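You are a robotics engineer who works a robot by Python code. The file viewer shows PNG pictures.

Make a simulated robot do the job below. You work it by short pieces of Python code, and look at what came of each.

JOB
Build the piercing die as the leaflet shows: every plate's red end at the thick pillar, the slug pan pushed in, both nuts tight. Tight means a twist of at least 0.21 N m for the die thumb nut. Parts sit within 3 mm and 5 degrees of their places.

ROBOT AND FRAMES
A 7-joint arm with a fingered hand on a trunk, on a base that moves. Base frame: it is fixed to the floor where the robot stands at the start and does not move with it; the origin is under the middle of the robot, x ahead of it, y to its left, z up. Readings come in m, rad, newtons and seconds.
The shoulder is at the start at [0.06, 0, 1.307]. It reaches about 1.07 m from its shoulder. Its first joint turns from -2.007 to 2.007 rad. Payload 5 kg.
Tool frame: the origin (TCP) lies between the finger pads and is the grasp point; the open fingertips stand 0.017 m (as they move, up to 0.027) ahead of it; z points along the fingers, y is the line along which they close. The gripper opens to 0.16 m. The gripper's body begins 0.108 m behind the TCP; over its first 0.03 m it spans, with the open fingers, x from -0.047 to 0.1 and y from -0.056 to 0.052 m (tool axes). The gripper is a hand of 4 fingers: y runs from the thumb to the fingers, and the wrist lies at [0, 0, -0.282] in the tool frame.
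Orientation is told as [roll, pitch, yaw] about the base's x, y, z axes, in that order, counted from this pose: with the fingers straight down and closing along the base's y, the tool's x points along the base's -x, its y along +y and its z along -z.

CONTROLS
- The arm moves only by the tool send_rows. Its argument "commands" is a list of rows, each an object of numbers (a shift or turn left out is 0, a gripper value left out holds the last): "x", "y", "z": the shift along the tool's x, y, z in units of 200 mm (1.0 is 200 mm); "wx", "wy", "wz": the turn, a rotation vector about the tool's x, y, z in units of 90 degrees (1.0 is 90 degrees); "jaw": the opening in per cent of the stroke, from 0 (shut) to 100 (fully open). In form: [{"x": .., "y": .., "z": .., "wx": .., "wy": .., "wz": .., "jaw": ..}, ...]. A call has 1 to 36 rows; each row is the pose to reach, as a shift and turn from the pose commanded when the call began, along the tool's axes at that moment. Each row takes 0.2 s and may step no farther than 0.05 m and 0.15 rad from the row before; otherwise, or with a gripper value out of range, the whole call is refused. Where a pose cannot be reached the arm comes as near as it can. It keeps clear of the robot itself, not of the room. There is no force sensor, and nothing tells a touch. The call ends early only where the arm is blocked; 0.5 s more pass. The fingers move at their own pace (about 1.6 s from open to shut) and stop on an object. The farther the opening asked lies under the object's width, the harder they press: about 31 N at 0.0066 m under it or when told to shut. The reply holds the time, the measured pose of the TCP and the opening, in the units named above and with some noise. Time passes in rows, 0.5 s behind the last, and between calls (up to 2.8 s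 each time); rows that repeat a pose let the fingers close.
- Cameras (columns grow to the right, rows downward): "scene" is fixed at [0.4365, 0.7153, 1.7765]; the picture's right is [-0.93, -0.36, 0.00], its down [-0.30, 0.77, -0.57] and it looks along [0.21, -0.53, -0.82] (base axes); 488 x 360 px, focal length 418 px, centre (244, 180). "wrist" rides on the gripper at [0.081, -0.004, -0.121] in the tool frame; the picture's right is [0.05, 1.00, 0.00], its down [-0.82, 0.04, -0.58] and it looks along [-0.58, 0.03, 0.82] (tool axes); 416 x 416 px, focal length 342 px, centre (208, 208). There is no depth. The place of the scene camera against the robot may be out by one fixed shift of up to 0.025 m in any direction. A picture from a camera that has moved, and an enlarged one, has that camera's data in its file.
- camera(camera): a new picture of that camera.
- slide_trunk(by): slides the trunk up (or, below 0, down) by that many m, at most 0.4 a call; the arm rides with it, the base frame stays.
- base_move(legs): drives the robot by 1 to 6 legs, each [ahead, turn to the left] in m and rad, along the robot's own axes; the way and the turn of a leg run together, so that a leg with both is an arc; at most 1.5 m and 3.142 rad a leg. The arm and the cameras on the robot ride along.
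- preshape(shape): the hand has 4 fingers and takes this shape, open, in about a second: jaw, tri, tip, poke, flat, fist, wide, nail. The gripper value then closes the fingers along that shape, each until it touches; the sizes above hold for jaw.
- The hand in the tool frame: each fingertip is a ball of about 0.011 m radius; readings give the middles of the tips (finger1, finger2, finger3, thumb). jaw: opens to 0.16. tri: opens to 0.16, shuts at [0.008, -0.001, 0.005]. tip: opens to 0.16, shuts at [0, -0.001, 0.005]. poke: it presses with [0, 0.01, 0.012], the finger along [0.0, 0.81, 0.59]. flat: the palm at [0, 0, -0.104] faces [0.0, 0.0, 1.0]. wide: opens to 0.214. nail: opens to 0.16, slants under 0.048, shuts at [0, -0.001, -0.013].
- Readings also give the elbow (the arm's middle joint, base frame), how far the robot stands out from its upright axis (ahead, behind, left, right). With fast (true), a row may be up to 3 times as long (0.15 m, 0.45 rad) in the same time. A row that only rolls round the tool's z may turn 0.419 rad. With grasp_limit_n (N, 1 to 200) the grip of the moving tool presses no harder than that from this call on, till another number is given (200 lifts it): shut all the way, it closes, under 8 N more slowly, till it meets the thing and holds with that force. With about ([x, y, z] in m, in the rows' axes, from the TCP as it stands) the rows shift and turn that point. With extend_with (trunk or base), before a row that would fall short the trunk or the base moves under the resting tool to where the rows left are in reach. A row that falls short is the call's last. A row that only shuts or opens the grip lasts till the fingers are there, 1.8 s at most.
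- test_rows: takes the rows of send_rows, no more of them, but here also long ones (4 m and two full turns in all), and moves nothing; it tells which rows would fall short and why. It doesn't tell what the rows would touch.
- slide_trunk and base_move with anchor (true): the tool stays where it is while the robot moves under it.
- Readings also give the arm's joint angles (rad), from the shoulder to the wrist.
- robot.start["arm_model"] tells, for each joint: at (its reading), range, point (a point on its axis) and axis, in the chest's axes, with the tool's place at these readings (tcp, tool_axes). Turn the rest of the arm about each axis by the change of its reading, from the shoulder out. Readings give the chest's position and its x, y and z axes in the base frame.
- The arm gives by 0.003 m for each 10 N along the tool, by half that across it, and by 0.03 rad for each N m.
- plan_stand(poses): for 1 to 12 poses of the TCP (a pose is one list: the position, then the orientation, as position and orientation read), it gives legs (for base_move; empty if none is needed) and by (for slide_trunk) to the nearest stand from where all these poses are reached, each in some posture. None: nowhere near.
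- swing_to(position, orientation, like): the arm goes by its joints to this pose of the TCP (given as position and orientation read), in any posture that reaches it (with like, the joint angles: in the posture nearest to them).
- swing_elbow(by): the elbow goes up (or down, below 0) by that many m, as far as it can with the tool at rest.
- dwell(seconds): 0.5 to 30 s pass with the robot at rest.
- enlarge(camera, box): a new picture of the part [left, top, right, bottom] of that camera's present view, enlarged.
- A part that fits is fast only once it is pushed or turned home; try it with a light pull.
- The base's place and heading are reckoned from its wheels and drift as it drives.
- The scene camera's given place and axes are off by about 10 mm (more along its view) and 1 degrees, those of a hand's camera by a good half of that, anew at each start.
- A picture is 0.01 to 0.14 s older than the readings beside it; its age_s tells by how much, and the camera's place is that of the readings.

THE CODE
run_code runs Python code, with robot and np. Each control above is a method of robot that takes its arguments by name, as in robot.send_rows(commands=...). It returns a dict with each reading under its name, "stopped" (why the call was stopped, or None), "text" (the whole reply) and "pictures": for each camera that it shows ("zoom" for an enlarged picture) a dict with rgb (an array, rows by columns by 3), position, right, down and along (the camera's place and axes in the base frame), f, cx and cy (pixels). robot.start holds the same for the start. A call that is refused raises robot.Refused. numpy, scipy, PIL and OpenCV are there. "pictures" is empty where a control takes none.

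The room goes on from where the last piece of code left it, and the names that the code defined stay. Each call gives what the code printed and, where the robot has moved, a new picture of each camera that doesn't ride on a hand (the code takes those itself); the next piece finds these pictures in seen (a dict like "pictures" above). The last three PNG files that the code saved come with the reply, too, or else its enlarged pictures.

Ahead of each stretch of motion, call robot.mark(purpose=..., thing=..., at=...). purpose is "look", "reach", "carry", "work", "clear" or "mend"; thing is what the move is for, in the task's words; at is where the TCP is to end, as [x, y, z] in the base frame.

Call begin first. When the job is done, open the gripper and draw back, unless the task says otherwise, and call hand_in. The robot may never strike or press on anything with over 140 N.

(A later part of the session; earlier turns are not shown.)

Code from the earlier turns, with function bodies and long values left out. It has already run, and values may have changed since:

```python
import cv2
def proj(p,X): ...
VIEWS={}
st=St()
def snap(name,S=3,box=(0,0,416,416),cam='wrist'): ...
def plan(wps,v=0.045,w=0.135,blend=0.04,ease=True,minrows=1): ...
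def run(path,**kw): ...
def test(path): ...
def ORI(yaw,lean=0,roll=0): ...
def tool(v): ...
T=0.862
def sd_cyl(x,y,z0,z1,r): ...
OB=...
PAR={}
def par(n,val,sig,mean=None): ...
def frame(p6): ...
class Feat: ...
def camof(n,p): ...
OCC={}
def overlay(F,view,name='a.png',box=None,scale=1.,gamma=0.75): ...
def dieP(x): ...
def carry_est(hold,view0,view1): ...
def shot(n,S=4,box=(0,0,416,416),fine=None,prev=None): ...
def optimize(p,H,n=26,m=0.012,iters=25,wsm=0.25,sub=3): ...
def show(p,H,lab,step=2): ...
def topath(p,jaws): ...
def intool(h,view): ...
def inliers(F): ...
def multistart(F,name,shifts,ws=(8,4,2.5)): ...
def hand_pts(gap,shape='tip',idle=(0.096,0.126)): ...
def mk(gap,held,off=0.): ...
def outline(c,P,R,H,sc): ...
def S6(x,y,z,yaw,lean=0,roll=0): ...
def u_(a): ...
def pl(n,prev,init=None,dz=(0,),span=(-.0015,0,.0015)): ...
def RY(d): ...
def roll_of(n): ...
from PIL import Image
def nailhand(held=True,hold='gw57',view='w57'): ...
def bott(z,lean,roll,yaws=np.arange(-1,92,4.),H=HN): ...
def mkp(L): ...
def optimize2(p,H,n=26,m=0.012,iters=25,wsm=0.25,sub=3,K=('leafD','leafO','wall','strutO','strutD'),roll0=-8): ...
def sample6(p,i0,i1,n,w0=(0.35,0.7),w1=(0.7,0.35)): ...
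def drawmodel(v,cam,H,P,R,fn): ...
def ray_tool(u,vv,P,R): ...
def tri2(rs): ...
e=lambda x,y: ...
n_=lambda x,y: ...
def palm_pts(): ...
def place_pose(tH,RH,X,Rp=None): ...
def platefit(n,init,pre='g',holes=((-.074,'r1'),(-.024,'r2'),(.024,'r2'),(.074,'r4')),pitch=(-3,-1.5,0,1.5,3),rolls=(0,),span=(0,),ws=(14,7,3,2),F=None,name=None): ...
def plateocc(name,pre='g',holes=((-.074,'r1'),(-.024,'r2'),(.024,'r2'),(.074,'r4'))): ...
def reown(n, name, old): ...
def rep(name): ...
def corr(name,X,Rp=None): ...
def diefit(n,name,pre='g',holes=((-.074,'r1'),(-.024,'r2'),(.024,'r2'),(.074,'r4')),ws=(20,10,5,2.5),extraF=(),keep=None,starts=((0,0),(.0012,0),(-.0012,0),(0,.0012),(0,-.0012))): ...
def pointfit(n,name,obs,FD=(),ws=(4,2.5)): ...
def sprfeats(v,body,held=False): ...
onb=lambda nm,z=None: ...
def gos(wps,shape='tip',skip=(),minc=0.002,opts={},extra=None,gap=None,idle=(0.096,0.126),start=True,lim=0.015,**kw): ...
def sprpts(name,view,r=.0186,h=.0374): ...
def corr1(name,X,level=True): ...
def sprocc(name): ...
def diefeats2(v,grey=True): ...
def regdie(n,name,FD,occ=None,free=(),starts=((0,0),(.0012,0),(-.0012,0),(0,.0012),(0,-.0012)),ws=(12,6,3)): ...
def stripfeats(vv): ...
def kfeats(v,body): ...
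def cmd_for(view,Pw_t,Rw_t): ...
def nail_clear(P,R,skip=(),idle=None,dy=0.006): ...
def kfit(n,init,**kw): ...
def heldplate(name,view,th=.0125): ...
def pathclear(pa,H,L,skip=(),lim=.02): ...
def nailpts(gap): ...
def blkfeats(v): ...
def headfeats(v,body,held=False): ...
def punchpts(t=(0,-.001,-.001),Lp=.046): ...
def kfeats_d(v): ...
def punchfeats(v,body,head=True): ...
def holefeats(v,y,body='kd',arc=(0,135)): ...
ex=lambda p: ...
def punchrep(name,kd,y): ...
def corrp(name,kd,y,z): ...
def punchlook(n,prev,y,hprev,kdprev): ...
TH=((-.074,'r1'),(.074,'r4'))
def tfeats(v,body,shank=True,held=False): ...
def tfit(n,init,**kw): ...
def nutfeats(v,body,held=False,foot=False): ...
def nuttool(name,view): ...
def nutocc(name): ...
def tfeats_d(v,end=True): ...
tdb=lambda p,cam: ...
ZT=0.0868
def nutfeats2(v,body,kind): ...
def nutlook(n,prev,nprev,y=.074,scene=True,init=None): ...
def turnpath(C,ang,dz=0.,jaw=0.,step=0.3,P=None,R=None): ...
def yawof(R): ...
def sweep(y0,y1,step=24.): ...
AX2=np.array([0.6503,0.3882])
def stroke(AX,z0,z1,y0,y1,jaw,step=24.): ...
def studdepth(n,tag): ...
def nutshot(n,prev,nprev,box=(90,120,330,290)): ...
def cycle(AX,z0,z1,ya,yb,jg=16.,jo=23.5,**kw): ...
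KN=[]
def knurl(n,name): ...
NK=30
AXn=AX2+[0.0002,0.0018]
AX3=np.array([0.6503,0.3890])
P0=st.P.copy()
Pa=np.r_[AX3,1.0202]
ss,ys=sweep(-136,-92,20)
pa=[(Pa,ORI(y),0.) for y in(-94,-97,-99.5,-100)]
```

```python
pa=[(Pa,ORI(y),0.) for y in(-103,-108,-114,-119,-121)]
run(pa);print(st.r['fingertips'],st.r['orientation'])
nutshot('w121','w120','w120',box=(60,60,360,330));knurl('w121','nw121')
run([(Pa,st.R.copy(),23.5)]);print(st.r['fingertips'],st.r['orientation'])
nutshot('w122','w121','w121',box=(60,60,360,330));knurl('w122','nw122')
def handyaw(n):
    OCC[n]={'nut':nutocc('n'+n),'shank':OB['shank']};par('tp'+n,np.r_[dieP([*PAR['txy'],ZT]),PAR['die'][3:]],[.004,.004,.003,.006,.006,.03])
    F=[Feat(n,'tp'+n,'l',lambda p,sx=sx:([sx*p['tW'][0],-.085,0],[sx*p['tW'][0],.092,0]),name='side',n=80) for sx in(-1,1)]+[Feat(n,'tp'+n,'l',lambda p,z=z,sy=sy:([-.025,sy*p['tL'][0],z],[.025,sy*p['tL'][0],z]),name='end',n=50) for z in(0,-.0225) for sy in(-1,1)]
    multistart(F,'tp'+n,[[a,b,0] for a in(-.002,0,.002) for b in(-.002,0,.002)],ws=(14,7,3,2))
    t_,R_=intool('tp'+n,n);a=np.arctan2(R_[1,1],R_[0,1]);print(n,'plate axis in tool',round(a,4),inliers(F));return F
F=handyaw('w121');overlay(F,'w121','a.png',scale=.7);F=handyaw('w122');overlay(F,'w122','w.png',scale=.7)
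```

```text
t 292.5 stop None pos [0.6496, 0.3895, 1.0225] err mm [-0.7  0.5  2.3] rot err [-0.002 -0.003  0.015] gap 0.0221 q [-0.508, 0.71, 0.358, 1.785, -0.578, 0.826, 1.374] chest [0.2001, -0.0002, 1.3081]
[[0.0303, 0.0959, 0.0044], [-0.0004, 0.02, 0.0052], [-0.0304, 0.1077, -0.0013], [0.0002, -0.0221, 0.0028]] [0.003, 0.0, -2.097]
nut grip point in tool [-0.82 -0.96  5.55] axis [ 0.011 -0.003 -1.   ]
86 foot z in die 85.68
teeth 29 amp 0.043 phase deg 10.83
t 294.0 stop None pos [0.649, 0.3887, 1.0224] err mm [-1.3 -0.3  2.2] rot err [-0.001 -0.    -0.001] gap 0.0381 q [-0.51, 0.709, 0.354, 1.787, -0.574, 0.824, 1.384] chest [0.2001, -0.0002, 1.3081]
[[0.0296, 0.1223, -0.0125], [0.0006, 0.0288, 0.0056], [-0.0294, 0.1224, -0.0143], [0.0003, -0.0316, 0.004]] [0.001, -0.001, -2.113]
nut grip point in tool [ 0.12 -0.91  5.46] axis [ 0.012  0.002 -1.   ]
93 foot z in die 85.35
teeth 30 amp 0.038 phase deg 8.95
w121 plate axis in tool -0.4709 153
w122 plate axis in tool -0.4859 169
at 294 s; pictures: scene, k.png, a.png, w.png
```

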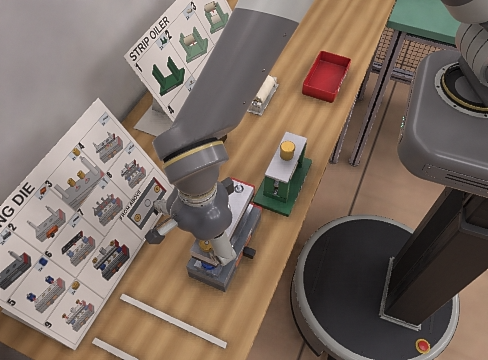

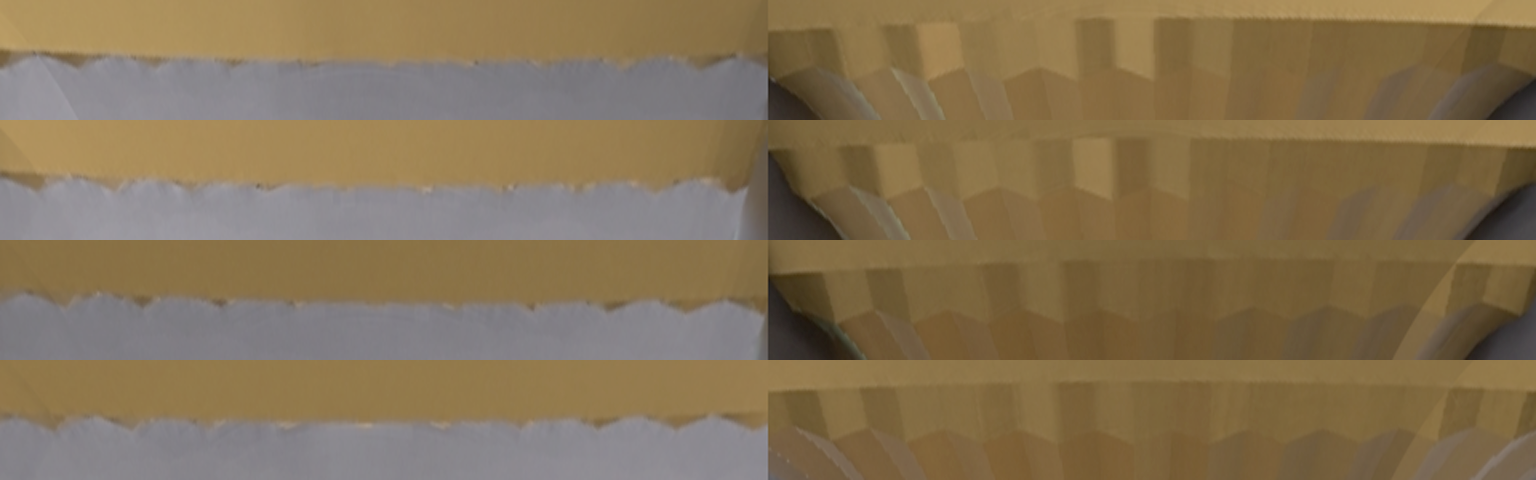

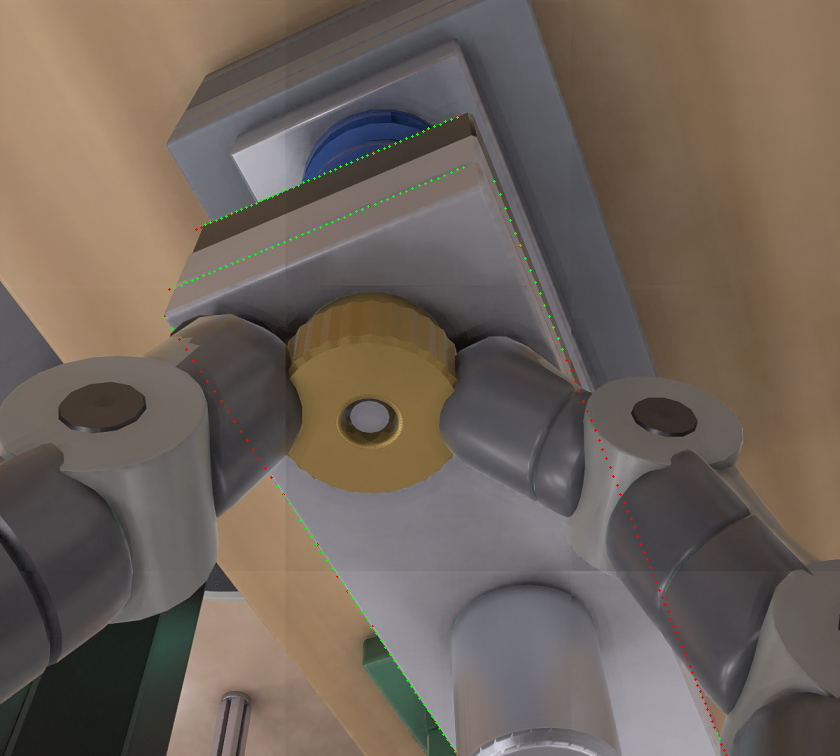

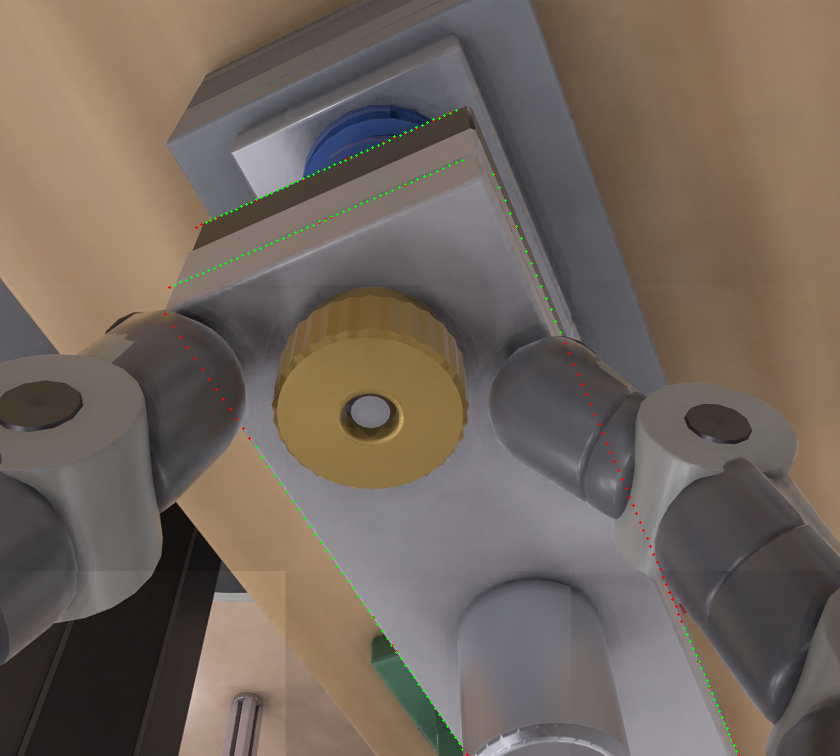

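```python
print([k for k in PAR if k.startswith('n')][:60])
print(st.r['text'])
p=robot.camera(camera='scene')['pictures']['scene'];Image.fromarray(p['rgb']).resize((976,720),Image.LANCZOS).save('s.png')
```

```text
['nR', 'nH', 'nRh', 'nK', 'nRb', 'nBxy', 'n104', 'n105', 'n106', 'nRt', 'nw107', 'nw108', 'nw109', 'nw110', 'nw111', 'nw112', 'nw113', 'nw114', 'nw115', 'nw116', 'nw117', 'nw118', 'nw119', 'nw120', 'nw121', 'nw122']
t: 294.0
position: [0.649, 0.3887, 1.0224]
orientation: [0.001, -0.001, -2.113]
finger_gap: 0.0381
shape: tip
fingertips: [[0.0296, 0.1223, -0.0125], [0.0006, 0.0288, 0.0056], [-0.0294, 0.1224, -0.0143], [0.0003, -0.0316, 0.004]]
joint angles: [-0.51, 0.709, 0.354, 1.787, -0.574, 0.824, 1.384]
elbow: [0.4974, 0.1469, 1.5785]
joints allow a turn about the tool's z of: [3.316, -4.712]
trunk travel left (down, up): [-0.916, 0.074]
robot x, y, heading: [0.2017, 0.0019, -0.0]
stands out: [0.589, 0.302, 0.488, 0.345]
chest position: [0.2001, -0.0002, 1.3081]
chest axes: [[1.0, -0.0004, -0.0001], [0.0004, 1.0, -0.0002], [0.0001, 0.0002, 1.0]]
at 294 s; pictures: s.png
```

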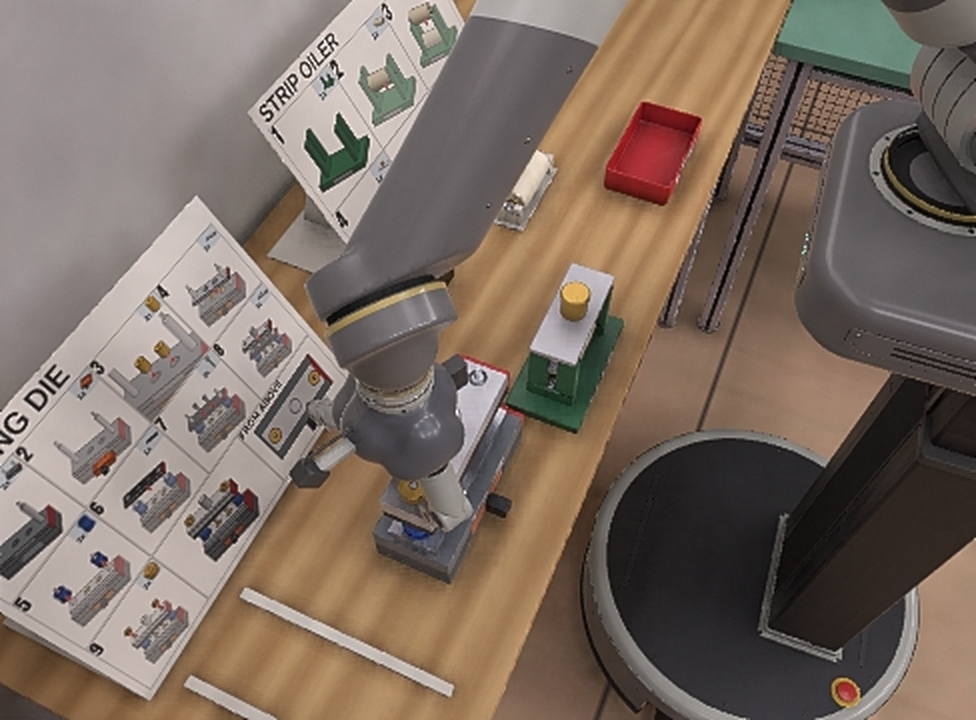

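```python
NA=np.array([0.7649,-0.3245])
for k in ['sprA','sprB','nutB','pu1','pu2','btA','btB']:
    print(k, OB[k](np.array([[.7649,-.3245,.88]])))
OB['nut2']=sd_cyl(*dieP([0,.074,0])[:2],1.0038,1.022,.015)
OB.pop('nutB',None)
for yaw in range(-180,180,15):
    for jaw in (26,15):
        pth=[(np.r_[NA,z],ORI(yaw,0,2.5),jaw) for z in (.96,.92,.881)]
        b=clear2(pth,'tip',('nutA','table'),.03,None,None,False)
        if jaw==26: print(yaw,b)
```

```text
sprA [0.7036]
sprB [0.5603]
nutB [0.2552]
pu1 [0.6251]
pu2 [0.6712]
btA [0.661]
btB [0.6144]
-180 {'roller': (0.0165, 'th', 2), 'leafO': (0.0213, 'cam', 2)}
-165 {'roller': (0.0126, 'th', 2), 'leafO': (0.0271, 'cam', 2)}
-150 {'leafO': (0.0202, 'f1k', 2), 'roller': (0.0183, 'thk', 2)}
-135 {'leafO': (0.0034, 'f1', 2), 'roller': (0.0261, 'thk', 2)}
-120 {'leafO': (-0.0131, 'f1', 1.75)}
-105 {'leafO': (-0.0133, 'f1', 1)}
-90 {'leafO': (-0.0131, 'f1', 1.25)}
-75 {'leafO': (-0.0133, 'f1', 1.5)}
-60 {'leafO': (-0.0133, 'f1', 1.5)}
-45 {'leafO': (-0.0132, 'f3', 1.25)}
-30 {'leafO': (-0.0117, 'f3', 2), 'roller': (0.0173, 'f1k', 2)}
-15 {'roller': (-0.0058, 'f1k', 2), 'leafO': (-0.0069, 'f3', 2)}
0 {'roller': (-0.0247, 'f1', 1.75), 'leafO': (0.0143, 'f3', 2)}
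15 {'roller': (-0.0144, 'f1', 1.5), 'leafO': (0.0292, 'th', 2)}
30 {'roller': (-0.0189, 'f3', 2), 'leafO': (0.0208, 'th', 2)}
45 {'roller': (-0.0188, 'f3', 2), 'tray': (0.0168, 'f1', 2), 'leafO': (0.0128, 'th', 2)}
60 {'roller': (-0.0023, 'f3', 2), 'leafO': (0.0063, 'th', 2), 'tray': (0.0047, 'f1', 2)}
75 {'roller': (0.0179, 'f3k', 2), 'leafO': (0.0033, 'th', 2), 'tray': (0.0012, 'f1', 2)}
90 {'leafO': (0.002, 'th', 2), 'tray': (0.0033, 'f3', 2)}
105 {'leafO': (0.0042, 'th', 2), 'tray': (0.0016, 'f3', 2)}
120 {'leafO': (0.0076, 'th', 2), 'tray': (0.0086, 'f3', 2)}
135 {'leafO': (0.0127, 'th', 2), 'tray': (0.0238, 'f3', 2)}
150 {'leafO': (0.0195, 'th', 2)}
165 {'leafO': (0.0205, 'cam', 2), 'roller': (0.028, 'thk', 2)}
at 294 s; pictures: none, as the robot has not moved
```

```python
YA=-152
Rn=ORI(YA,0,2.5)
wps=[(st.P+[0,0,.062],st.R,23.5),([.68,.15,1.095],ORI(-130),26),([.752,-.27,1.02],Rn,26),(np.r_[NA,.925],Rn,26)]
pth=plan(wps,blend=.03);print(len(pth));print(clear2(pth,'tip',(),.03,None,None,False));test(pth)
for p_ in pth: print(p_[0].round(4),round(yawof(p_[1]),1))
for yaw in (-145,-148,-152,-156,-160):
    print(yaw,clear2([(np.r_[NA,z],ORI(yaw,0,2.5),j) for z,j in ((.96,26),(.92,26),(.881,26),(.881,15))],'tip',('nutA','table'),.04,None,None,False))
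for k in ('104','105','106','w107','w108'):
    if k in VIEWS: print(k,VIEWS[k]['Pc'].round(4),round(yawof(VIEWS[k]['Rc']),1),PAR['own_'+k].round(4), PAR['n'+k].round(4))
print([k for k in VIEWS][-45:])
```

```text
21
{'pil2': (0.0276, 'f2', 0), 'stud2': (0.0171, 'f2', 0), 'top': (0.0201, 'th', 0), 'nut2': (0.0083, 'f2', 0), 'shank': (0.0296, 'th', 2.75)}
every row is in reach
fingertips at the last pose, as now bent (base frame): [[0.849, -0.419, 0.943], [0.778, -0.351, 0.92], [0.796, -0.448, 0.944], [0.75, -0.298, 0.92]]
[0.6503 0.389  1.042 ] -121.0
[0.6514 0.3798 1.0768] -121.1
[0.6561 0.3424 1.0847] -122.8
[0.6615 0.2992 1.087 ] -124.4
[0.6668 0.2559 1.0893] -126.0
[0.6722 0.2127 1.0916] -127.6
[0.6776 0.1695 1.0938] -129.3
[0.684  0.1268 1.0908] -131.2
[0.6912 0.0844 1.0833] -133.4
[0.6985 0.0421 1.0757] -135.7
[ 0.7058 -0.0002  1.0682] -137.9
[ 0.713  -0.0426  1.0606] -140.1
[ 0.7203 -0.0849  1.053 ] -142.3
[ 0.7275 -0.1273  1.0455] -144.5
[ 0.7348 -0.1696  1.0379] -146.7
[ 0.742  -0.2119  1.0304] -149.0
[ 0.7492 -0.2535  1.0217] -151.2
[ 0.7552 -0.2835  0.9963] -152.0
[ 0.7603 -0.3051  0.9588] -152.0
[ 0.7636 -0.3191  0.9344] -152.0
[ 0.7649 -0.3245  0.925 ] -152.0
-145 {'leafO': (0.015, 'f1k', 3), 'roller': (0.0204, 'thk', 2)}
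-148 {'leafO': (0.0181, 'f1k', 3), 'roller': (0.0191, 'thk', 2)}
-152 {'leafO': (0.0224, 'f1k', 2), 'roller': (0.0173, 'th', 2)}
-156 {'roller': (0.0155, 'th', 2), 'leafO': (0.0264, 'f2', 2)}
-160 {'roller': (0.014, 'th', 2), 'leafO': (0.0283, 'f2', 2.25)}
w107 [0.6498 0.3857 1.035 ] 87.0 [-0.0043 -0.001  -0.0006 -0.0011 -0.0043  0.0008] [ 0.6484  0.3864  1.0148  0.037  -0.0095  0.2107]
w108 [0.6498 0.3857 1.03  ] 87.0 [-0.0032  0.0002  0.0002  0.0001 -0.0038  0.0004] [ 0.6482  0.3868  1.0104  0.0662 -0.0147  0.211 ]
['s97', 'w98', 'w99', 'w100', 'w101', 'w102', 's102', 's102n', 's102m', 's102l', 'w103', 's103', 'w103b', 's103n', 'w104', 'w105', 'w106', 'w106b', 's106', 'w107', 'sw107', 'w108', 'sw108', 'w109', 'sw109', 'w110', 'w111', 'w112', 'w113', 'w114', 'w115', 'w116', 'w116k', 'w117', 'w117k', 'w118', 'w118k', 'w119', 'w119k', 'w120', 'w120k', 'w121', 'w121k', 'w122', 'w122k']
at 294 s; pictures: scene
```

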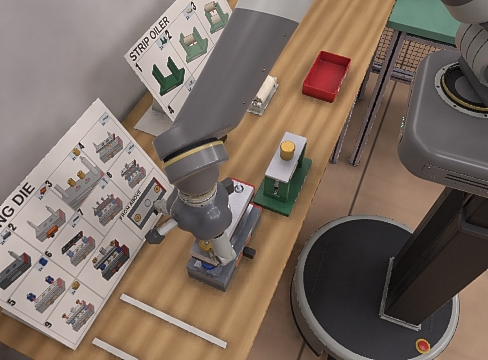

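```python
robot.mark(purpose='reach',thing='second die thumb nut',at=[float(NA[0]),float(NA[1]),.881])
run(pth)
v=shot('w123',S=4)
print(VIEWS['w104']['Pc'],yawof(VIEWS['w104']['Rc']),PAR['own_w104'].round(4),PAR['n104'].round(4),PAR['nBxy'])
print(VIEWS['w105']['Pc'],PAR['own_w105'].round(4),PAR['n105'].round(4))
par('nw123',np.r_[NA,T,0,0,0],[.006,.006,.0015,1e-4,1e-4,1e-4]);OCC['w123']={}
overlay(nutfeats('w123','nw123'),'w123','w.png',scale=.6)
```

```text
t 298.6 stop None pos [0.7644, -0.3271, 0.9258] err mm [-0.5 -2.6  0.8] rot err [0.004 0.001 0.002] gap 0.0408 q [0.642, 0.932, 0.105, 1.604, -0.358, 0.674, 0.476] chest [0.2002, -0.0005, 1.3057]
[ 0.7758 -0.053   0.8808] 75.0 [-0.0009 -0.0016 -0.0004  0.002  -0.0029  0.0016] [ 0.7767 -0.0572  0.8628  0.     -0.      0.    ] [ 0.776  -0.0549]
[ 0.7755 -0.0553  0.8813] [-0.0009 -0.0016 -0.0004  0.002  -0.0029  0.0016] [ 0.7778 -0.0581  0.8626  0.0071 -0.0042  0.    ]
at 299 s; pictures: scene, w.png
```

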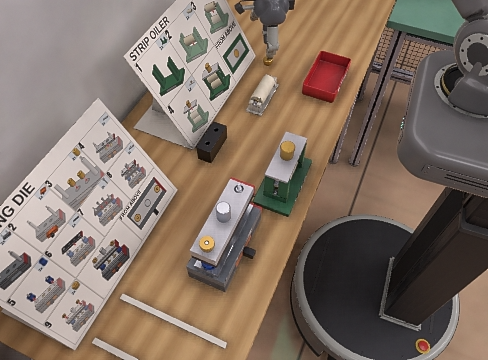

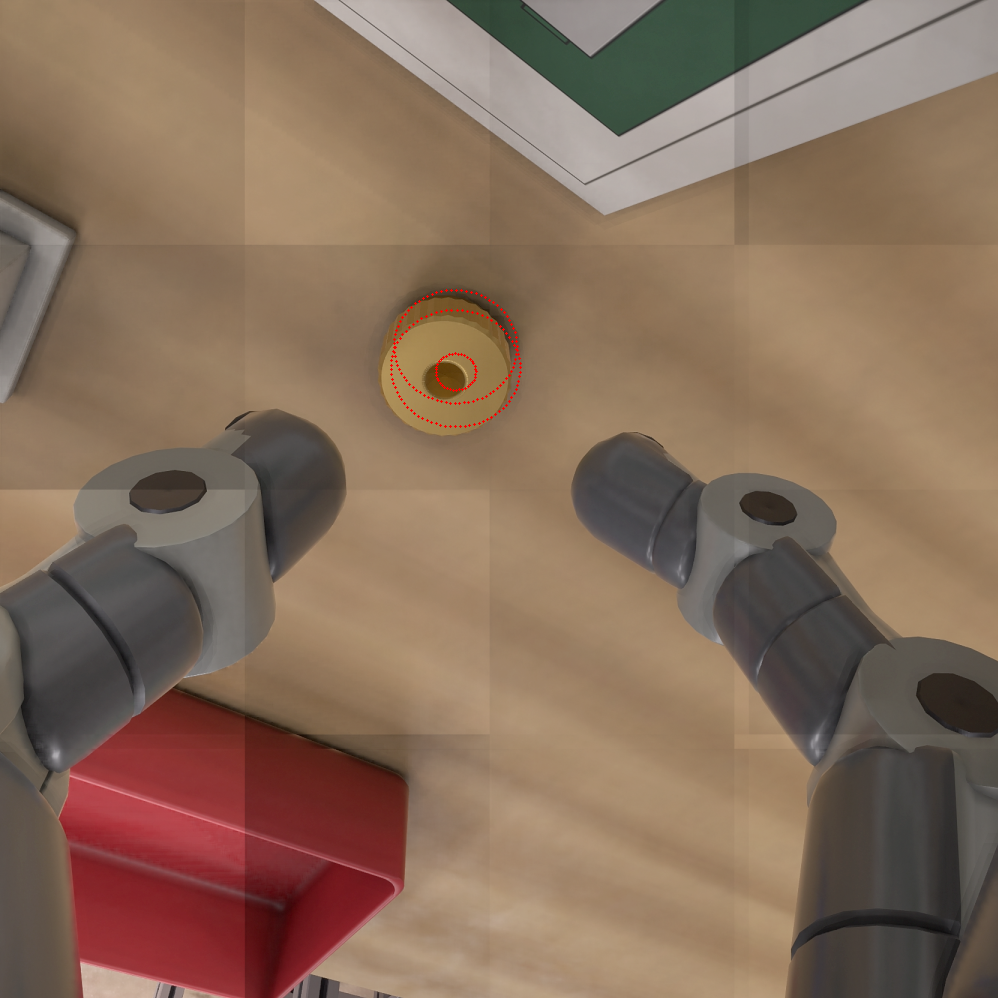

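```python
PAR['own_w123']=PAR['own_w104'].copy()*np.r_[1,1,1,1,1,1]
par('nw123',np.r_[NA,T+.0006,0,0,0],[.008,.008,.0012,1e-4,1e-4,1e-4])
FN=nutfeats('w123','nw123')
print(multistart(FN,'nw123',[[a,b_,0] for a in(-.003,0,.003) for b_ in(-.003,0,.003)],ws=(24,12,6,3)))
print(PAR['nw123'].round(4));nuttool('nw123','w123')
P_,R_=tool(camof('w123',PAR));print(P_,st.P)
for k in ('104','105'):
    nuttool('n'+k,'w'+k); print(tool(camof('w'+k,PAR))[0]-VIEWS['w'+k]['Pc'])
overlay(FN,'w123','w.png',scale=.8)
```

```text
60
[ 0.7625 -0.3243  0.8633  0.     -0.     -0.    ]
nut grip point in tool [ 1.99 -5.89 47.94] axis [ 0.008  0.037 -0.999]
[ 0.7624 -0.329   0.9249] [ 0.7649 -0.3245  0.925 ]
nut grip point in tool [ 2.64 -0.79  4.06] axis [-0.004  0.041 -0.999]
[ 0.001  -0.0015 -0.0004]
nut grip point in tool [ 0.37 -2.2   5.31] axis [ 0.004  0.043 -0.999]
[ 0.0004 -0.002   0.0002]
at 299 s; pictures: w.png
```

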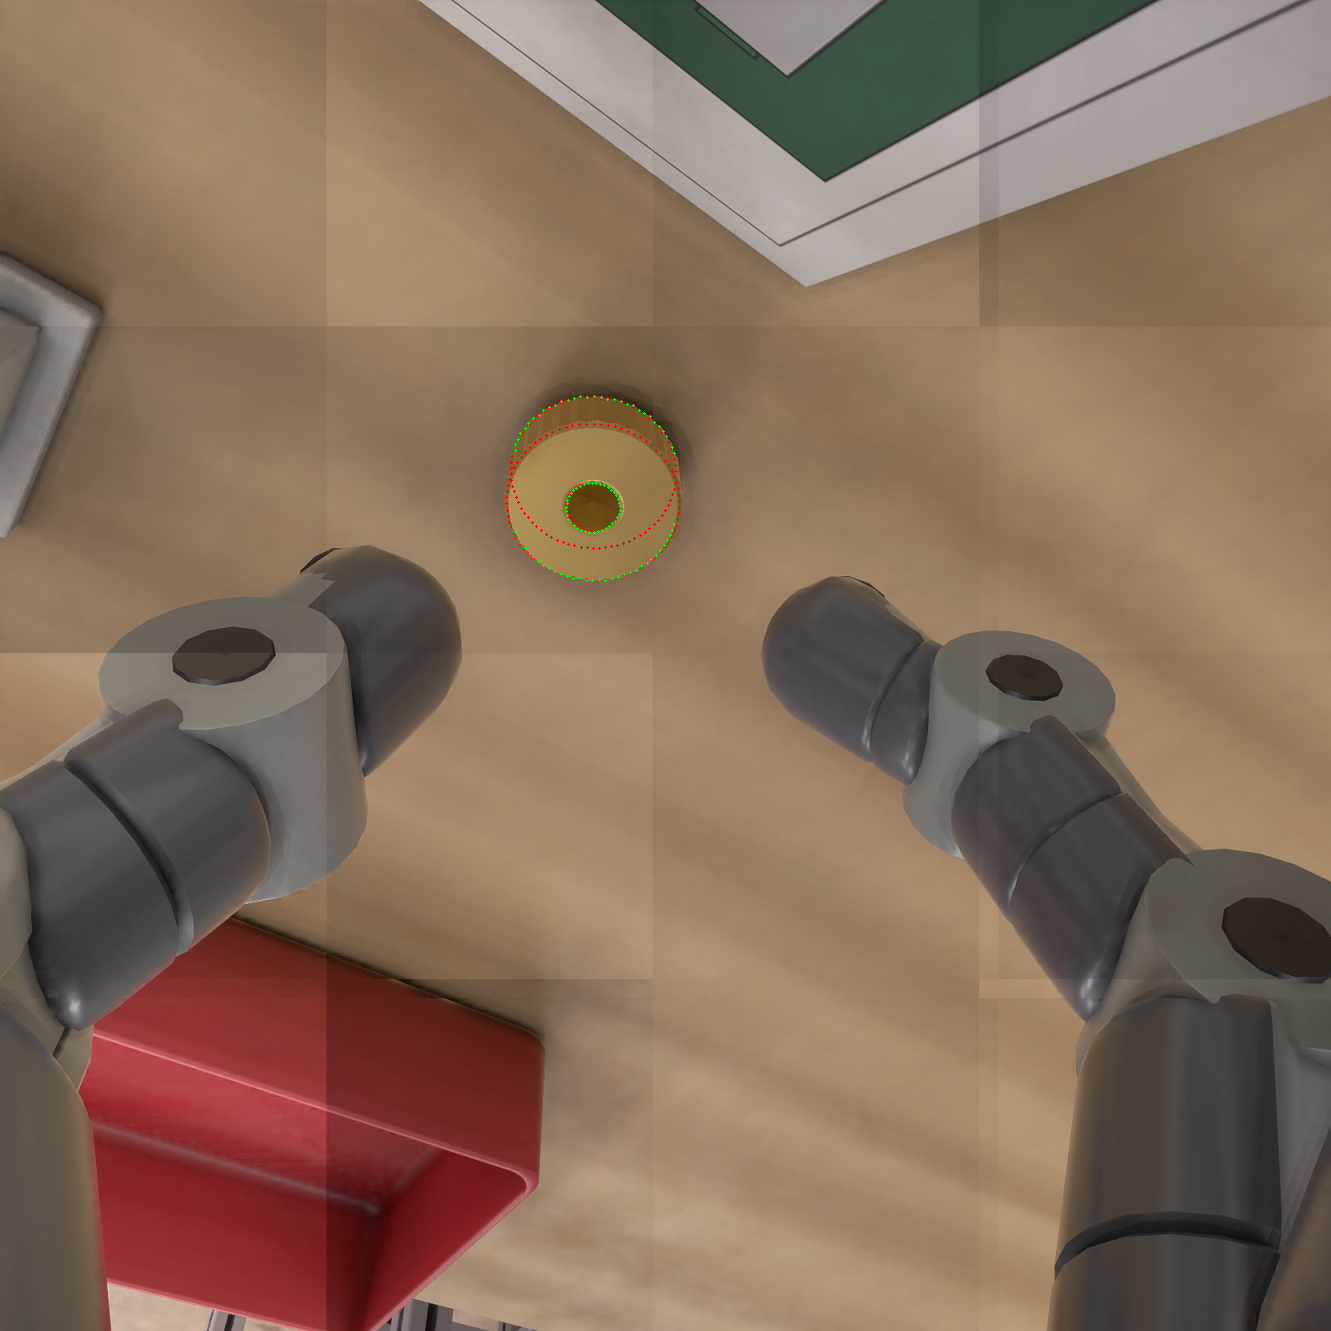

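```python
c_=nuttool('nw123','w123');P_,R_=tool(camof('w123',PAR))
Pg=st.P+R_@(c_-np.array([.0008,-.001,.0045]));print(Pg)
gos([(Pg+[0,0,.018],Rn,26),(Pg,Rn,26)],skip=('nutA','table'),v=.03,blend=.008)
v=shot('w124',S=4,prev='w123',box=(60,60,360,330))
par('nw124',PAR['nw123'].copy(),[.004,.004,.0012,1e-4,1e-4,1e-4]);OCC['w124']={}
FN=nutfeats('w124','nw124',held=True)
print(multistart(FN,'nw124',[[a,b_,0] for a in(-.002,0,.002) for b_ in(-.002,0,.002)],ws=(12,6,3,2)))
print(PAR['nw124'].round(4));nuttool('nw124','w124');overlay(FN,'w124','w.png',scale=.9)
```

```text
nut grip point in tool [ 1.99 -5.89 47.94] axis [ 0.008  0.037 -0.999]
[ 0.7647 -0.3209  0.8814]
clearance: {'roller': (0.0144, 'th', 4)}
t 299.9 stop None pos [0.7639, -0.3221, 0.8809] err mm [-0.8 -1.2 -0.5] rot err [ 0.004 -0.001  0.002] gap 0.0408 q [0.625, 1.018, 0.091, 1.578, -0.342, 0.6, 0.51] chest [0.2, -0.0005, 1.3057]
62
[ 0.7629 -0.3246  0.8633 -0.     -0.     -0.    ]
nut grip point in tool [-0.07 -0.45  4.95] axis [ 0.006  0.04  -0.999]
at 300 s; pictures: scene, w.png
```

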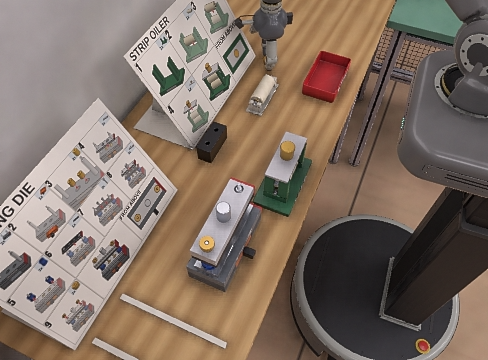

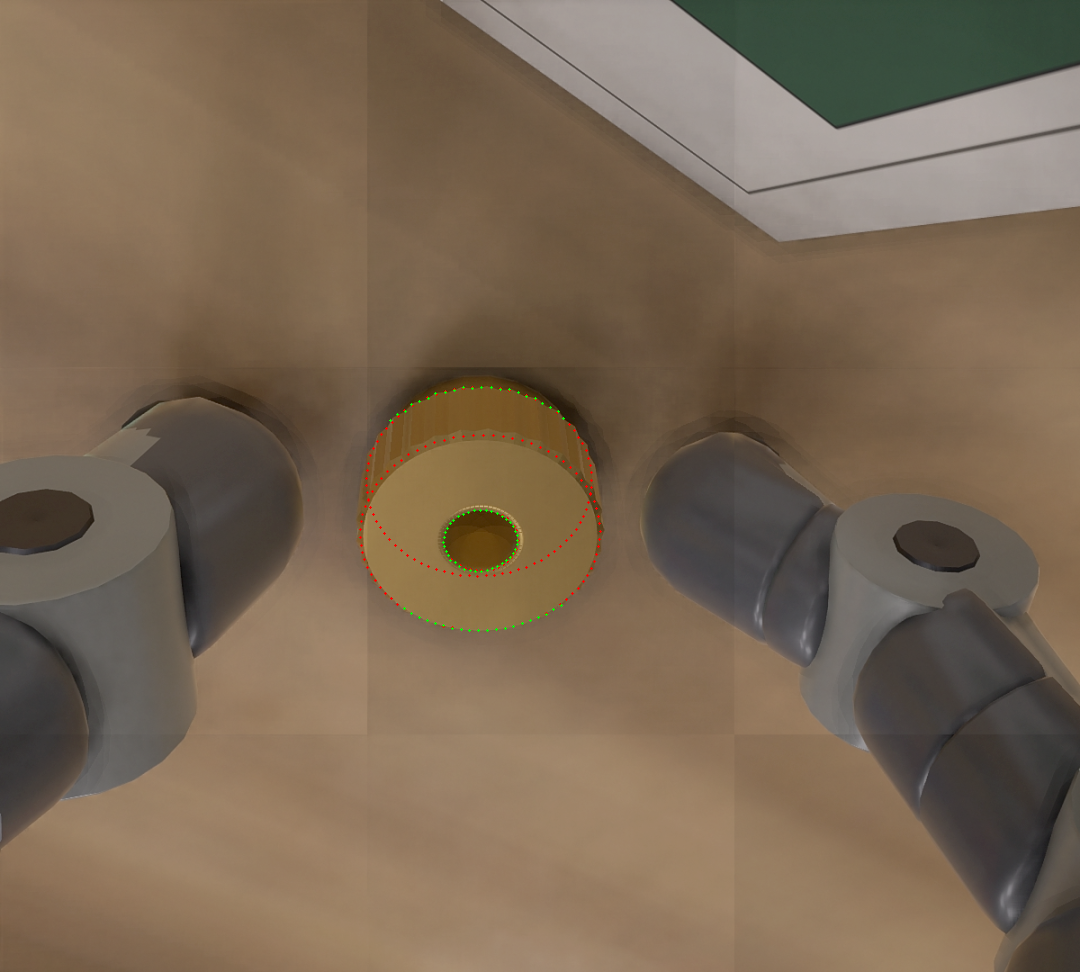

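```python
for a,b in (('n105','w105'),('n106','w106'),('nw107','w107'),('nw108','w108'),('nw109','w109'),('nw110','w110'),('nw121','w121'),('nw122','w122')):
    print(b,VIEWS[b]['Pc'].round(4),round(yawof(VIEWS[b]['Rc']),1),VIEWS[b]['r'].get('finger_gap'),np.round(VIEWS[b]['r']['fingertips'],4)[[1,3]].tolist(),end=' ');nuttool(a,b)
print(np.round(st.r['fingertips'],4))
def nutproj(nm,vw):
    o,R=frame(PAR[nm]);c=camof(vw,PAR);u=proj(c,o+R@[0,0,.018]);return (u-[c['cx'],c['cy']])/c['f']*342+208
for a,b in (('n105','w105'),('n106','w106'),('nw107','w107'),('nw124','w124')): print(b,nutproj(a,b).round(2))
```

```text
w105 [ 0.7755 -0.0553  0.8813] 75.0 0.0266 [[-0.0001, 0.0224, 0.006], [-0.0005, -0.0259, 0.0038]] nut grip point in tool [ 0.37 -2.2   5.31] axis [ 0.004  0.043 -0.999]
w106 [0.6485 0.3881 1.0451] 87.0 0.025 [[-0.0001, 0.0224, 0.006], [0.0002, -0.0251, 0.0043]] nut grip point in tool [-1.55 -1.73  7.34] axis [-0.001  0.057 -0.998]
w107 [0.6498 0.3857 1.035 ] 87.0 0.025 [[-0.0001, 0.0224, 0.006], [0.0002, -0.0251, 0.0043]] nut grip point in tool [-1.7  -1.73  7.17] axis [ 0.041  0.059 -0.997]
w108 [0.6498 0.3857 1.03  ] 87.0 0.025 [[-0.0001, 0.0224, 0.006], [0.0002, -0.0251, 0.0043]] nut grip point in tool [-1.95 -1.7   7.1 ] axis [ 0.069  0.059 -0.996]
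w109 [0.6501 0.3868 1.0265] 87.0 0.0256 [[-0.0001, 0.0224, 0.006], [0.0002, -0.0251, 0.0043]] nut grip point in tool [-1.65 -1.68  6.79] axis [ 0.007  0.056 -0.998]
w110 [0.6522 0.3876 1.0256] -145.0 0.026 [[-0.0003, 0.0208, 0.005], [0.0003, -0.0261, 0.0046]] nut grip point in tool [-1.42 -2.69  6.6 ] axis [ 0.005  0.058 -0.998]
w121 [0.6503 0.389  1.0202] -121.0 0.0221 [[-0.0004, 0.02, 0.0052], [0.0002, -0.0221, 0.0028]] nut grip point in tool [-0.82 -0.96  5.55] axis [ 0.011 -0.003 -1.   ]
w122 [0.6503 0.389  1.0202] -121.0 0.0381 [[0.0006, 0.0288, 0.0056], [0.0003, -0.0316, 0.004]] nut grip point in tool [ 0.12 -0.91  5.46] axis [ 0.012  0.002 -1.   ]
[[ 0.0298  0.1223 -0.0117]
 [-0.0001  0.031   0.0055]
 [-0.0296  0.1249 -0.016 ]
 [ 0.0004 -0.0341  0.0034]]
w105 [189.6  208.84]
w106 [190.86 209.79]
w107 [190.88 209.93]
w124 [193.62 210.33]
at 300 s; pictures: none, as the robot has not moved
```

```python
robot.mark(purpose='reach',thing='second die thumb nut',at=[float(x) for x in st.P])
P1=st.P+st.R@np.array([-.0014,0,0])
run([(P1,st.R,23.),(P1,st.R,0.)],grasp_limit_n=12)
print(np.round(st.r['fingertips'],4))
v=shot('w125',S=4,prev='w124',box=(90,110,330,300))
par('nw125',PAR['nw124'].copy(),[.004,.004,.003,.03,.03,1e-4]);OCC['w125']={}
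FN=nutfeats2('w125','nw125','w')
print(multistart(FN,'nw125',[[a,b_,0] for a in(-.001,0,.001) for b_ in(-.001,0,.001)],ws=(12,6,3,2)))
print(PAR['nw125'].round(4));nuttool('nw125','w125');print(nutproj('nw125','w125').round(2));overlay(FN,'w125','w.png',scale=1.)
for k in ('w107','w109','w110','w121','w122'): print(k,round(yawof(VIEWS[k]['Rc'])),(VIEWS[k]['Pc']-tool(camof(k,PAR))[0]).round(4),(VIEWS[k]['Pc']-VIEWS[k]['r']['position']).round(4))
```

```text
t 301.6 stop None pos [0.7636, -0.3216, 0.8808] err mm [ 0.2 -0.  -0.6] rot err [ 0.004 -0.001  0.004] gap 0.0258 q [0.627, 1.016, 0.089, 1.581, -0.342, 0.599, 0.51] chest [0.2001, -0.0005, 1.3057]
[[ 0.0299  0.1094 -0.0031]
 [-0.0003  0.0217  0.006 ]
 [-0.0301  0.1122 -0.0051]
 [ 0.0002 -0.0246  0.0042]]
85
[ 0.7604 -0.325   0.8609 -0.0076  0.0003 -0.    ]
nut grip point in tool [-0.6  -1.54  6.59] axis [ 0.01   0.034 -0.999]
[191.09 208.95]
w107 87 [ 0.0029  0.0015 -0.0005] [0.     0.0012 0.0001]
w109 87 [ 0.0034  0.0016 -0.0023] [ 0.0008  0.0009 -0.0015]
w110 -145 [ 0.0049  0.0014 -0.0027] [ 0.0002 -0.001  -0.0021]
w121 -121 [ 0.0055  0.0035 -0.0015] [ 0.0007 -0.0005 -0.0023]
w122 -121 [ 0.0064  0.0047 -0.0011] [ 0.0013  0.0003 -0.0022]
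at 302 s; pictures: scene, w.png
```

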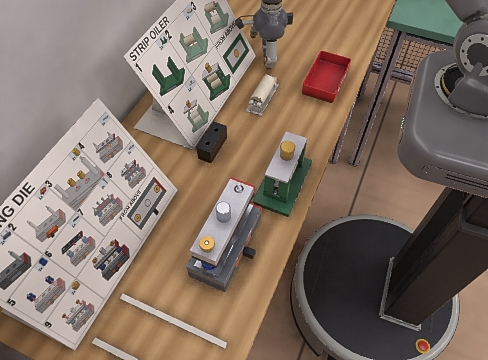

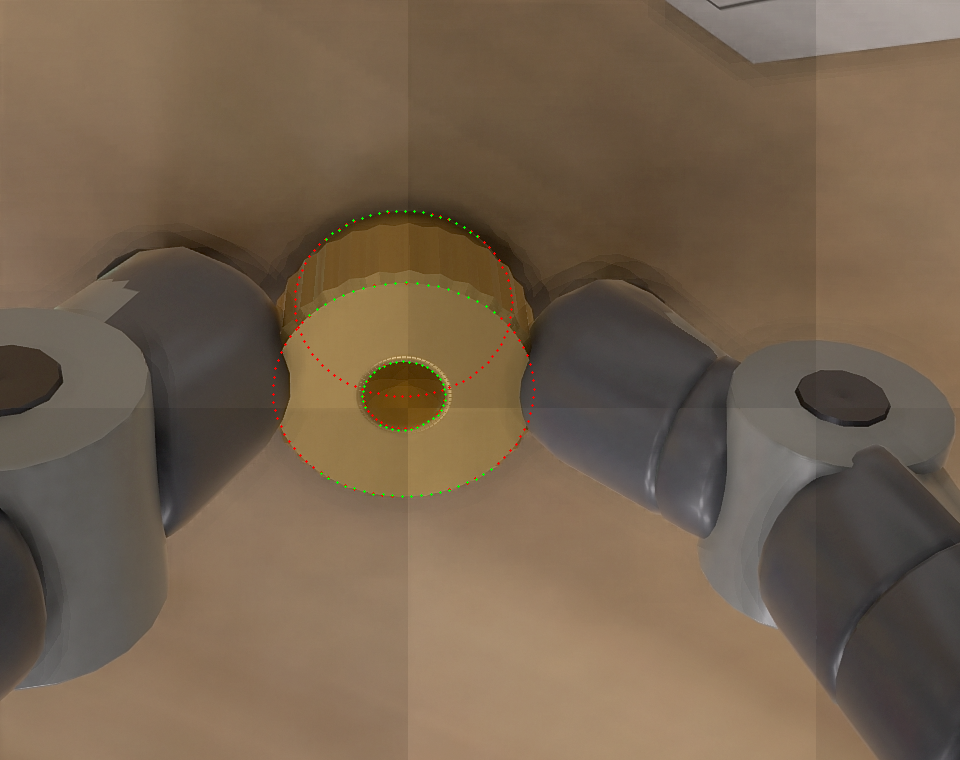

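```python
t_,R_=intool('nw125','w125')
YH=-55;Rh=ORI(YH,0,2.5)
X=dieP([0,-.074,.1028+.006]);Ph=X-Rh@t_+np.array([.004,.002,-.001]);print(X,Ph)
wps=[(st.P+[0,0,.05],st.R,0),([.742,-.27,.99],ORI(-148,0,2.5),0),([.67,.10,1.085],ORI(-75,0,2.5),0),(Ph+[0,-.004,.028],Rh,0),(Ph,Rh,0)]
pth=plan(wps,blend=.03,v=.042);print(len(pth));print(clear2(pth,'tip',('nutA','table'),.03,None,.0258,False));test(pth)
for p_ in pth:
    foot=p_[0]+p_[1]@t_;d=min((float(f(foot[None])[0]),k) for k,f in OB.items() if k not in('nutA',))
    print(p_[0].round(4),round(yawof(p_[1]),1),round(d[0],4),d[1])
for yaw in (-40,-45,-50,-55,-60,-200,-220,-240):
    print(yaw,clear2([(np.r_[.6425,.2407,1.0203],ORI(yaw),0)],'tip',('nutA','table','stud1','top','pil1'),.03,None,.025,False))
```

```text
[0.6404 0.2387 1.0258] [0.6449 0.242  1.0449]
19
{'leafO': (0.0278, 'f1k', 0.25), 'stud1': (0.0123, 'th', 18), 'top': (0.0218, 'th', 18), 'pil1': (0.0257, 'th', 18)}
every row is in reach
fingertips at the last pose, as now bent (base frame): [[0.717, 0.328, 1.053], [0.663, 0.254, 1.04], [0.753, 0.28, 1.055], [0.624, 0.227, 1.04]]
[ 0.7634 -0.3216  0.9014] -152.0 0.0193 table
[ 0.7602 -0.3137  0.9381] -151.5 0.0559 table
[ 0.7502 -0.2897  0.9677] -149.5 0.0585 roller
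[ 0.7406 -0.2604  0.9904] -146.3 0.0624 roller
[ 0.7331 -0.2241  1.0018] -138.9 0.0716 roller
[ 0.7258 -0.1868  1.0114] -131.6 0.0812 roller
[ 0.7185 -0.1494  1.021 ] -124.2 0.0908 roller
[ 0.7113 -0.112   1.0306] -116.8 0.1004 roller
[ 0.704  -0.0747  1.0401] -109.5 0.1128 roller
[ 0.6967 -0.0373  1.0497] -102.1 0.1257 oiler
[0.6895 0.     1.0593] -94.7 0.1131 oiler
[0.6822 0.0374 1.0689] -87.4 0.1118 oiler
[0.6749 0.0747 1.0785] -80.0 0.1006 oilknob
[0.6677 0.1128 1.0831] -73.2 0.0963 oilknob
[0.6605 0.1519 1.0804] -67.5 0.0867 top
[0.6534 0.1912 1.077 ] -61.8 0.0593 top
[0.6464 0.2298 1.0729] -56.1 0.034 stud1
[0.6449 0.2405 1.0548] -55.0 0.0152 stud1
[0.6449 0.242  1.0449] -55.0 0.0053 stud1
-40 {'black': (0.0231, 'th', 0), 'shank': (0.0026, 'f1k', 0), 'pu1': (0.0231, 'f2', 1), 'pu2': (0.0246, 'f1', 1)}
-45 {'black': (0.0231, 'th', 0), 'shank': (0.0083, 'f1k', 1), 'pu1': (0.0244, 'f2', 1)}
-50 {'black': (0.0231, 'th', 0), 'shank': (0.0139, 'f1', 1), 'pu1': (0.0258, 'f2', 0)}
-55 {'black': (0.0231, 'th', 0), 'shank': (0.0197, 'f1', 0), 'pu1': (0.0273, 'f2', 0)}
-60 {'black': (0.0231, 'th', 0), 'shank': (0.0257, 'f1', 0), 'pu1': (0.0289, 'f2', 1)}
-200 {'black': (0.0231, 'th', 0), 'oilknob': (0.0293, 'f3', 1), 'shank': (0.0092, 'th', 1), 'pu1': (0.0169, 'th', 1)}
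-220 {'black': (0.0231, 'th', 0), 'oilknob': (0.0265, 'f1', 1), 'shank': (0.0176, 'thk', 0), 'pu1': (0.0214, 'th', 1)}
-240 {'black': (0.0231, 'th', 0), 'shank': (0.0293, 'thk', 0), 'pu1': (0.0279, 'th', 1)}
at 302 s; pictures: scene
```

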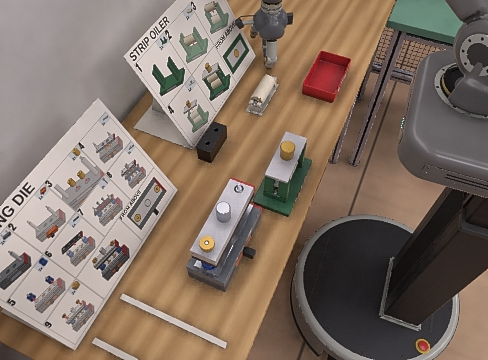

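```python
robot.mark(purpose='carry',thing='second die thumb nut',at=[float(Ph[0]),float(Ph[1]),1.0265])
run(pth)
v=shot('w126',S=4,prev='w110')
par('nw126',carry_est('nw125','w125','w126'),[.004,.004,.004,.03,.03,1e-4]);OCC['w126']={}
FN=nutfeats2('w126','nw126','w');print(multistart(FN,'nw126',[[0,0,z] for z in(-.001,0,.001)],ws=(12,6,3,2)));nuttool('nw126','w126')
FT=tfeats_d('w126')
overlay(FN+FT,'w126','w.png',scale=.7)
print(TH)
```

```text
t 305.9 stop None pos [0.6442, 0.242, 1.0461] err mm [-0.7  0.   1.2] rot err [ 0.005  0.002 -0.002] gap 0.025 q [-0.049, 0.513, 0.583, 2.145, -0.681, 0.661, 0.22] chest [0.2005, -0.0003, 1.3087]
77
nut grip point in tool [-0.45 -1.62  6.85] axis [-0.004  0.043 -0.999]
((-0.074, 'r1'), (0.074, 'r4'))
at 306 s; pictures: scene, w.png
```

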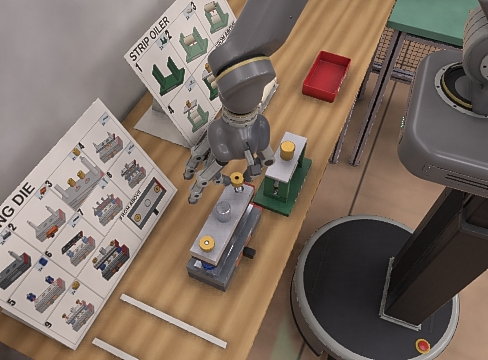

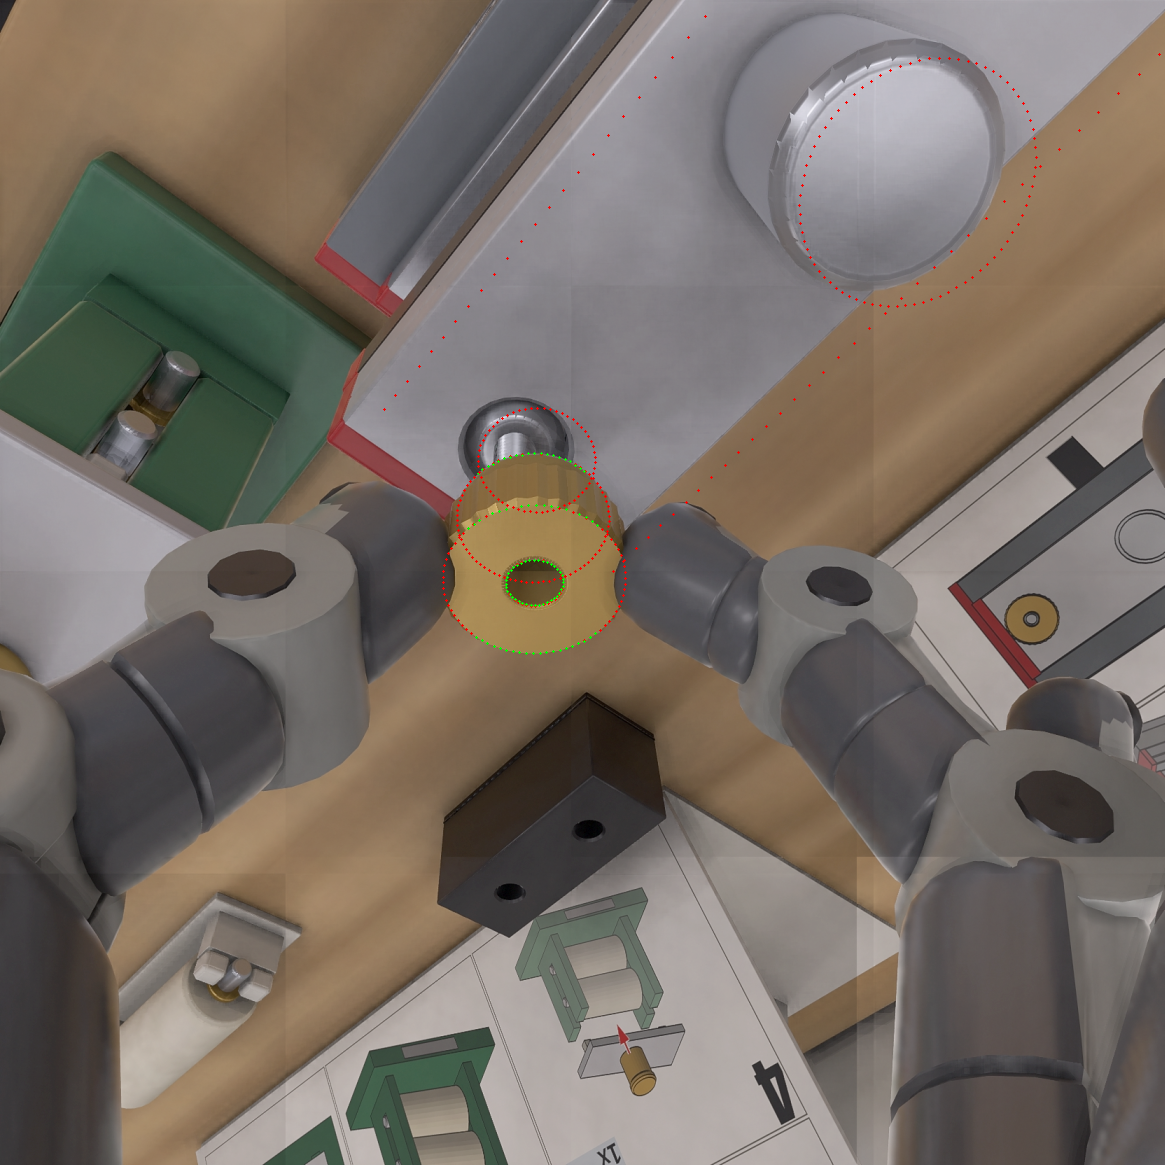

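```python
def tfeats_1(v):
    F=[Feat(v,tdb,'c',lambda p:([0,-.074,0],p['tr1'][0]+.0011),arc=(0,180),name='top cham',n=80,thr=1.)]
    for sx in(-1,1): F.append(Feat(v,tdb,'l',lambda p,sx=sx:([sx*p['tW'][0],-.085,0],[sx*p['tW'][0],.04,0]),name='top side%d'%sx,n=60))
    F.append(Feat(v,tdb,'l',lambda p:([-.024,-p['tL'][0],0],[-.008,-p['tL'][0],0]),name='top end',n=20))
    F.append(Feat(v,tdb,'c',lambda p:([0,0,p['tSh'][0]-.0015],p['tSr'][0]),arc=(0,180),name='shank top',n=80))
    return F
n='w126'
par('own_w126',np.r_[-.001,-.001,0,PAR['own_w108'][3:]],np.r_[[.0015]*3,[.003]*3],mean=np.zeros(6))
par('nw126',carry_est('nw125','w125','w126'),[.004,.004,.004,.03,.03,1e-4]);OCC[n]={}
FN=nutfeats2(n,'nw126','w');print(multistart(FN,'nw126',[[0,0,z] for z in(-.001,0,.001)],ws=(12,6,3,2)));nuttool('nw126',n)
FT=tfeats_1(n)
S_=[(a,b) for a in(-.002,0,.002) for b in(-.002,0,.002)]
print(regdie(n,'nw126',FT,{'nut':nutocc('nw126'),'top':OB['top']},starts=S_,ws=(20,10,5,3)));nuttool('nw126',n)
print(PAR['own_w126'].round(4))
overlay(FN+FT,n,'w.png',scale=.8)
s=snap('s'+n,S=6,box=(212,155,262,205),cam='scene');s['shot']='s'+n;par('own_s'+n,PAR['own_s103'].copy(),1e-5);OCC['s'+n]={}
overlay(nutfeats2('s'+n,'n'+n,'s')+tfeats_1('s'+n),'s'+n,'s.png',scale=3)
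```

```text
77
nut grip point in tool [-0.45 -1.62  6.86] axis [-0.004  0.043 -0.999]
own_w126 [-0.11  0.12  1.56  0.62 -0.88  0.7 ] +- [0.13 0.13 0.09 0.76 0.81 0.51]
[('w126', 'shank top', 68, 1.0)]
inliers 149
nw126 in die [  3.24 -72.87 109.28] [ 0.17 -0.45 99.63]
(array([ 0.0032, -0.0729,  0.1093]), array([ 0.1651, -0.4524, 99.6266]))
nut grip point in tool [-0.45 -1.62  6.86] axis [-0.004  0.043 -0.999]
[-0.0001  0.0001  0.0016  0.0006 -0.0009  0.0007]
at 306 s; pictures: w.png, s.png
```

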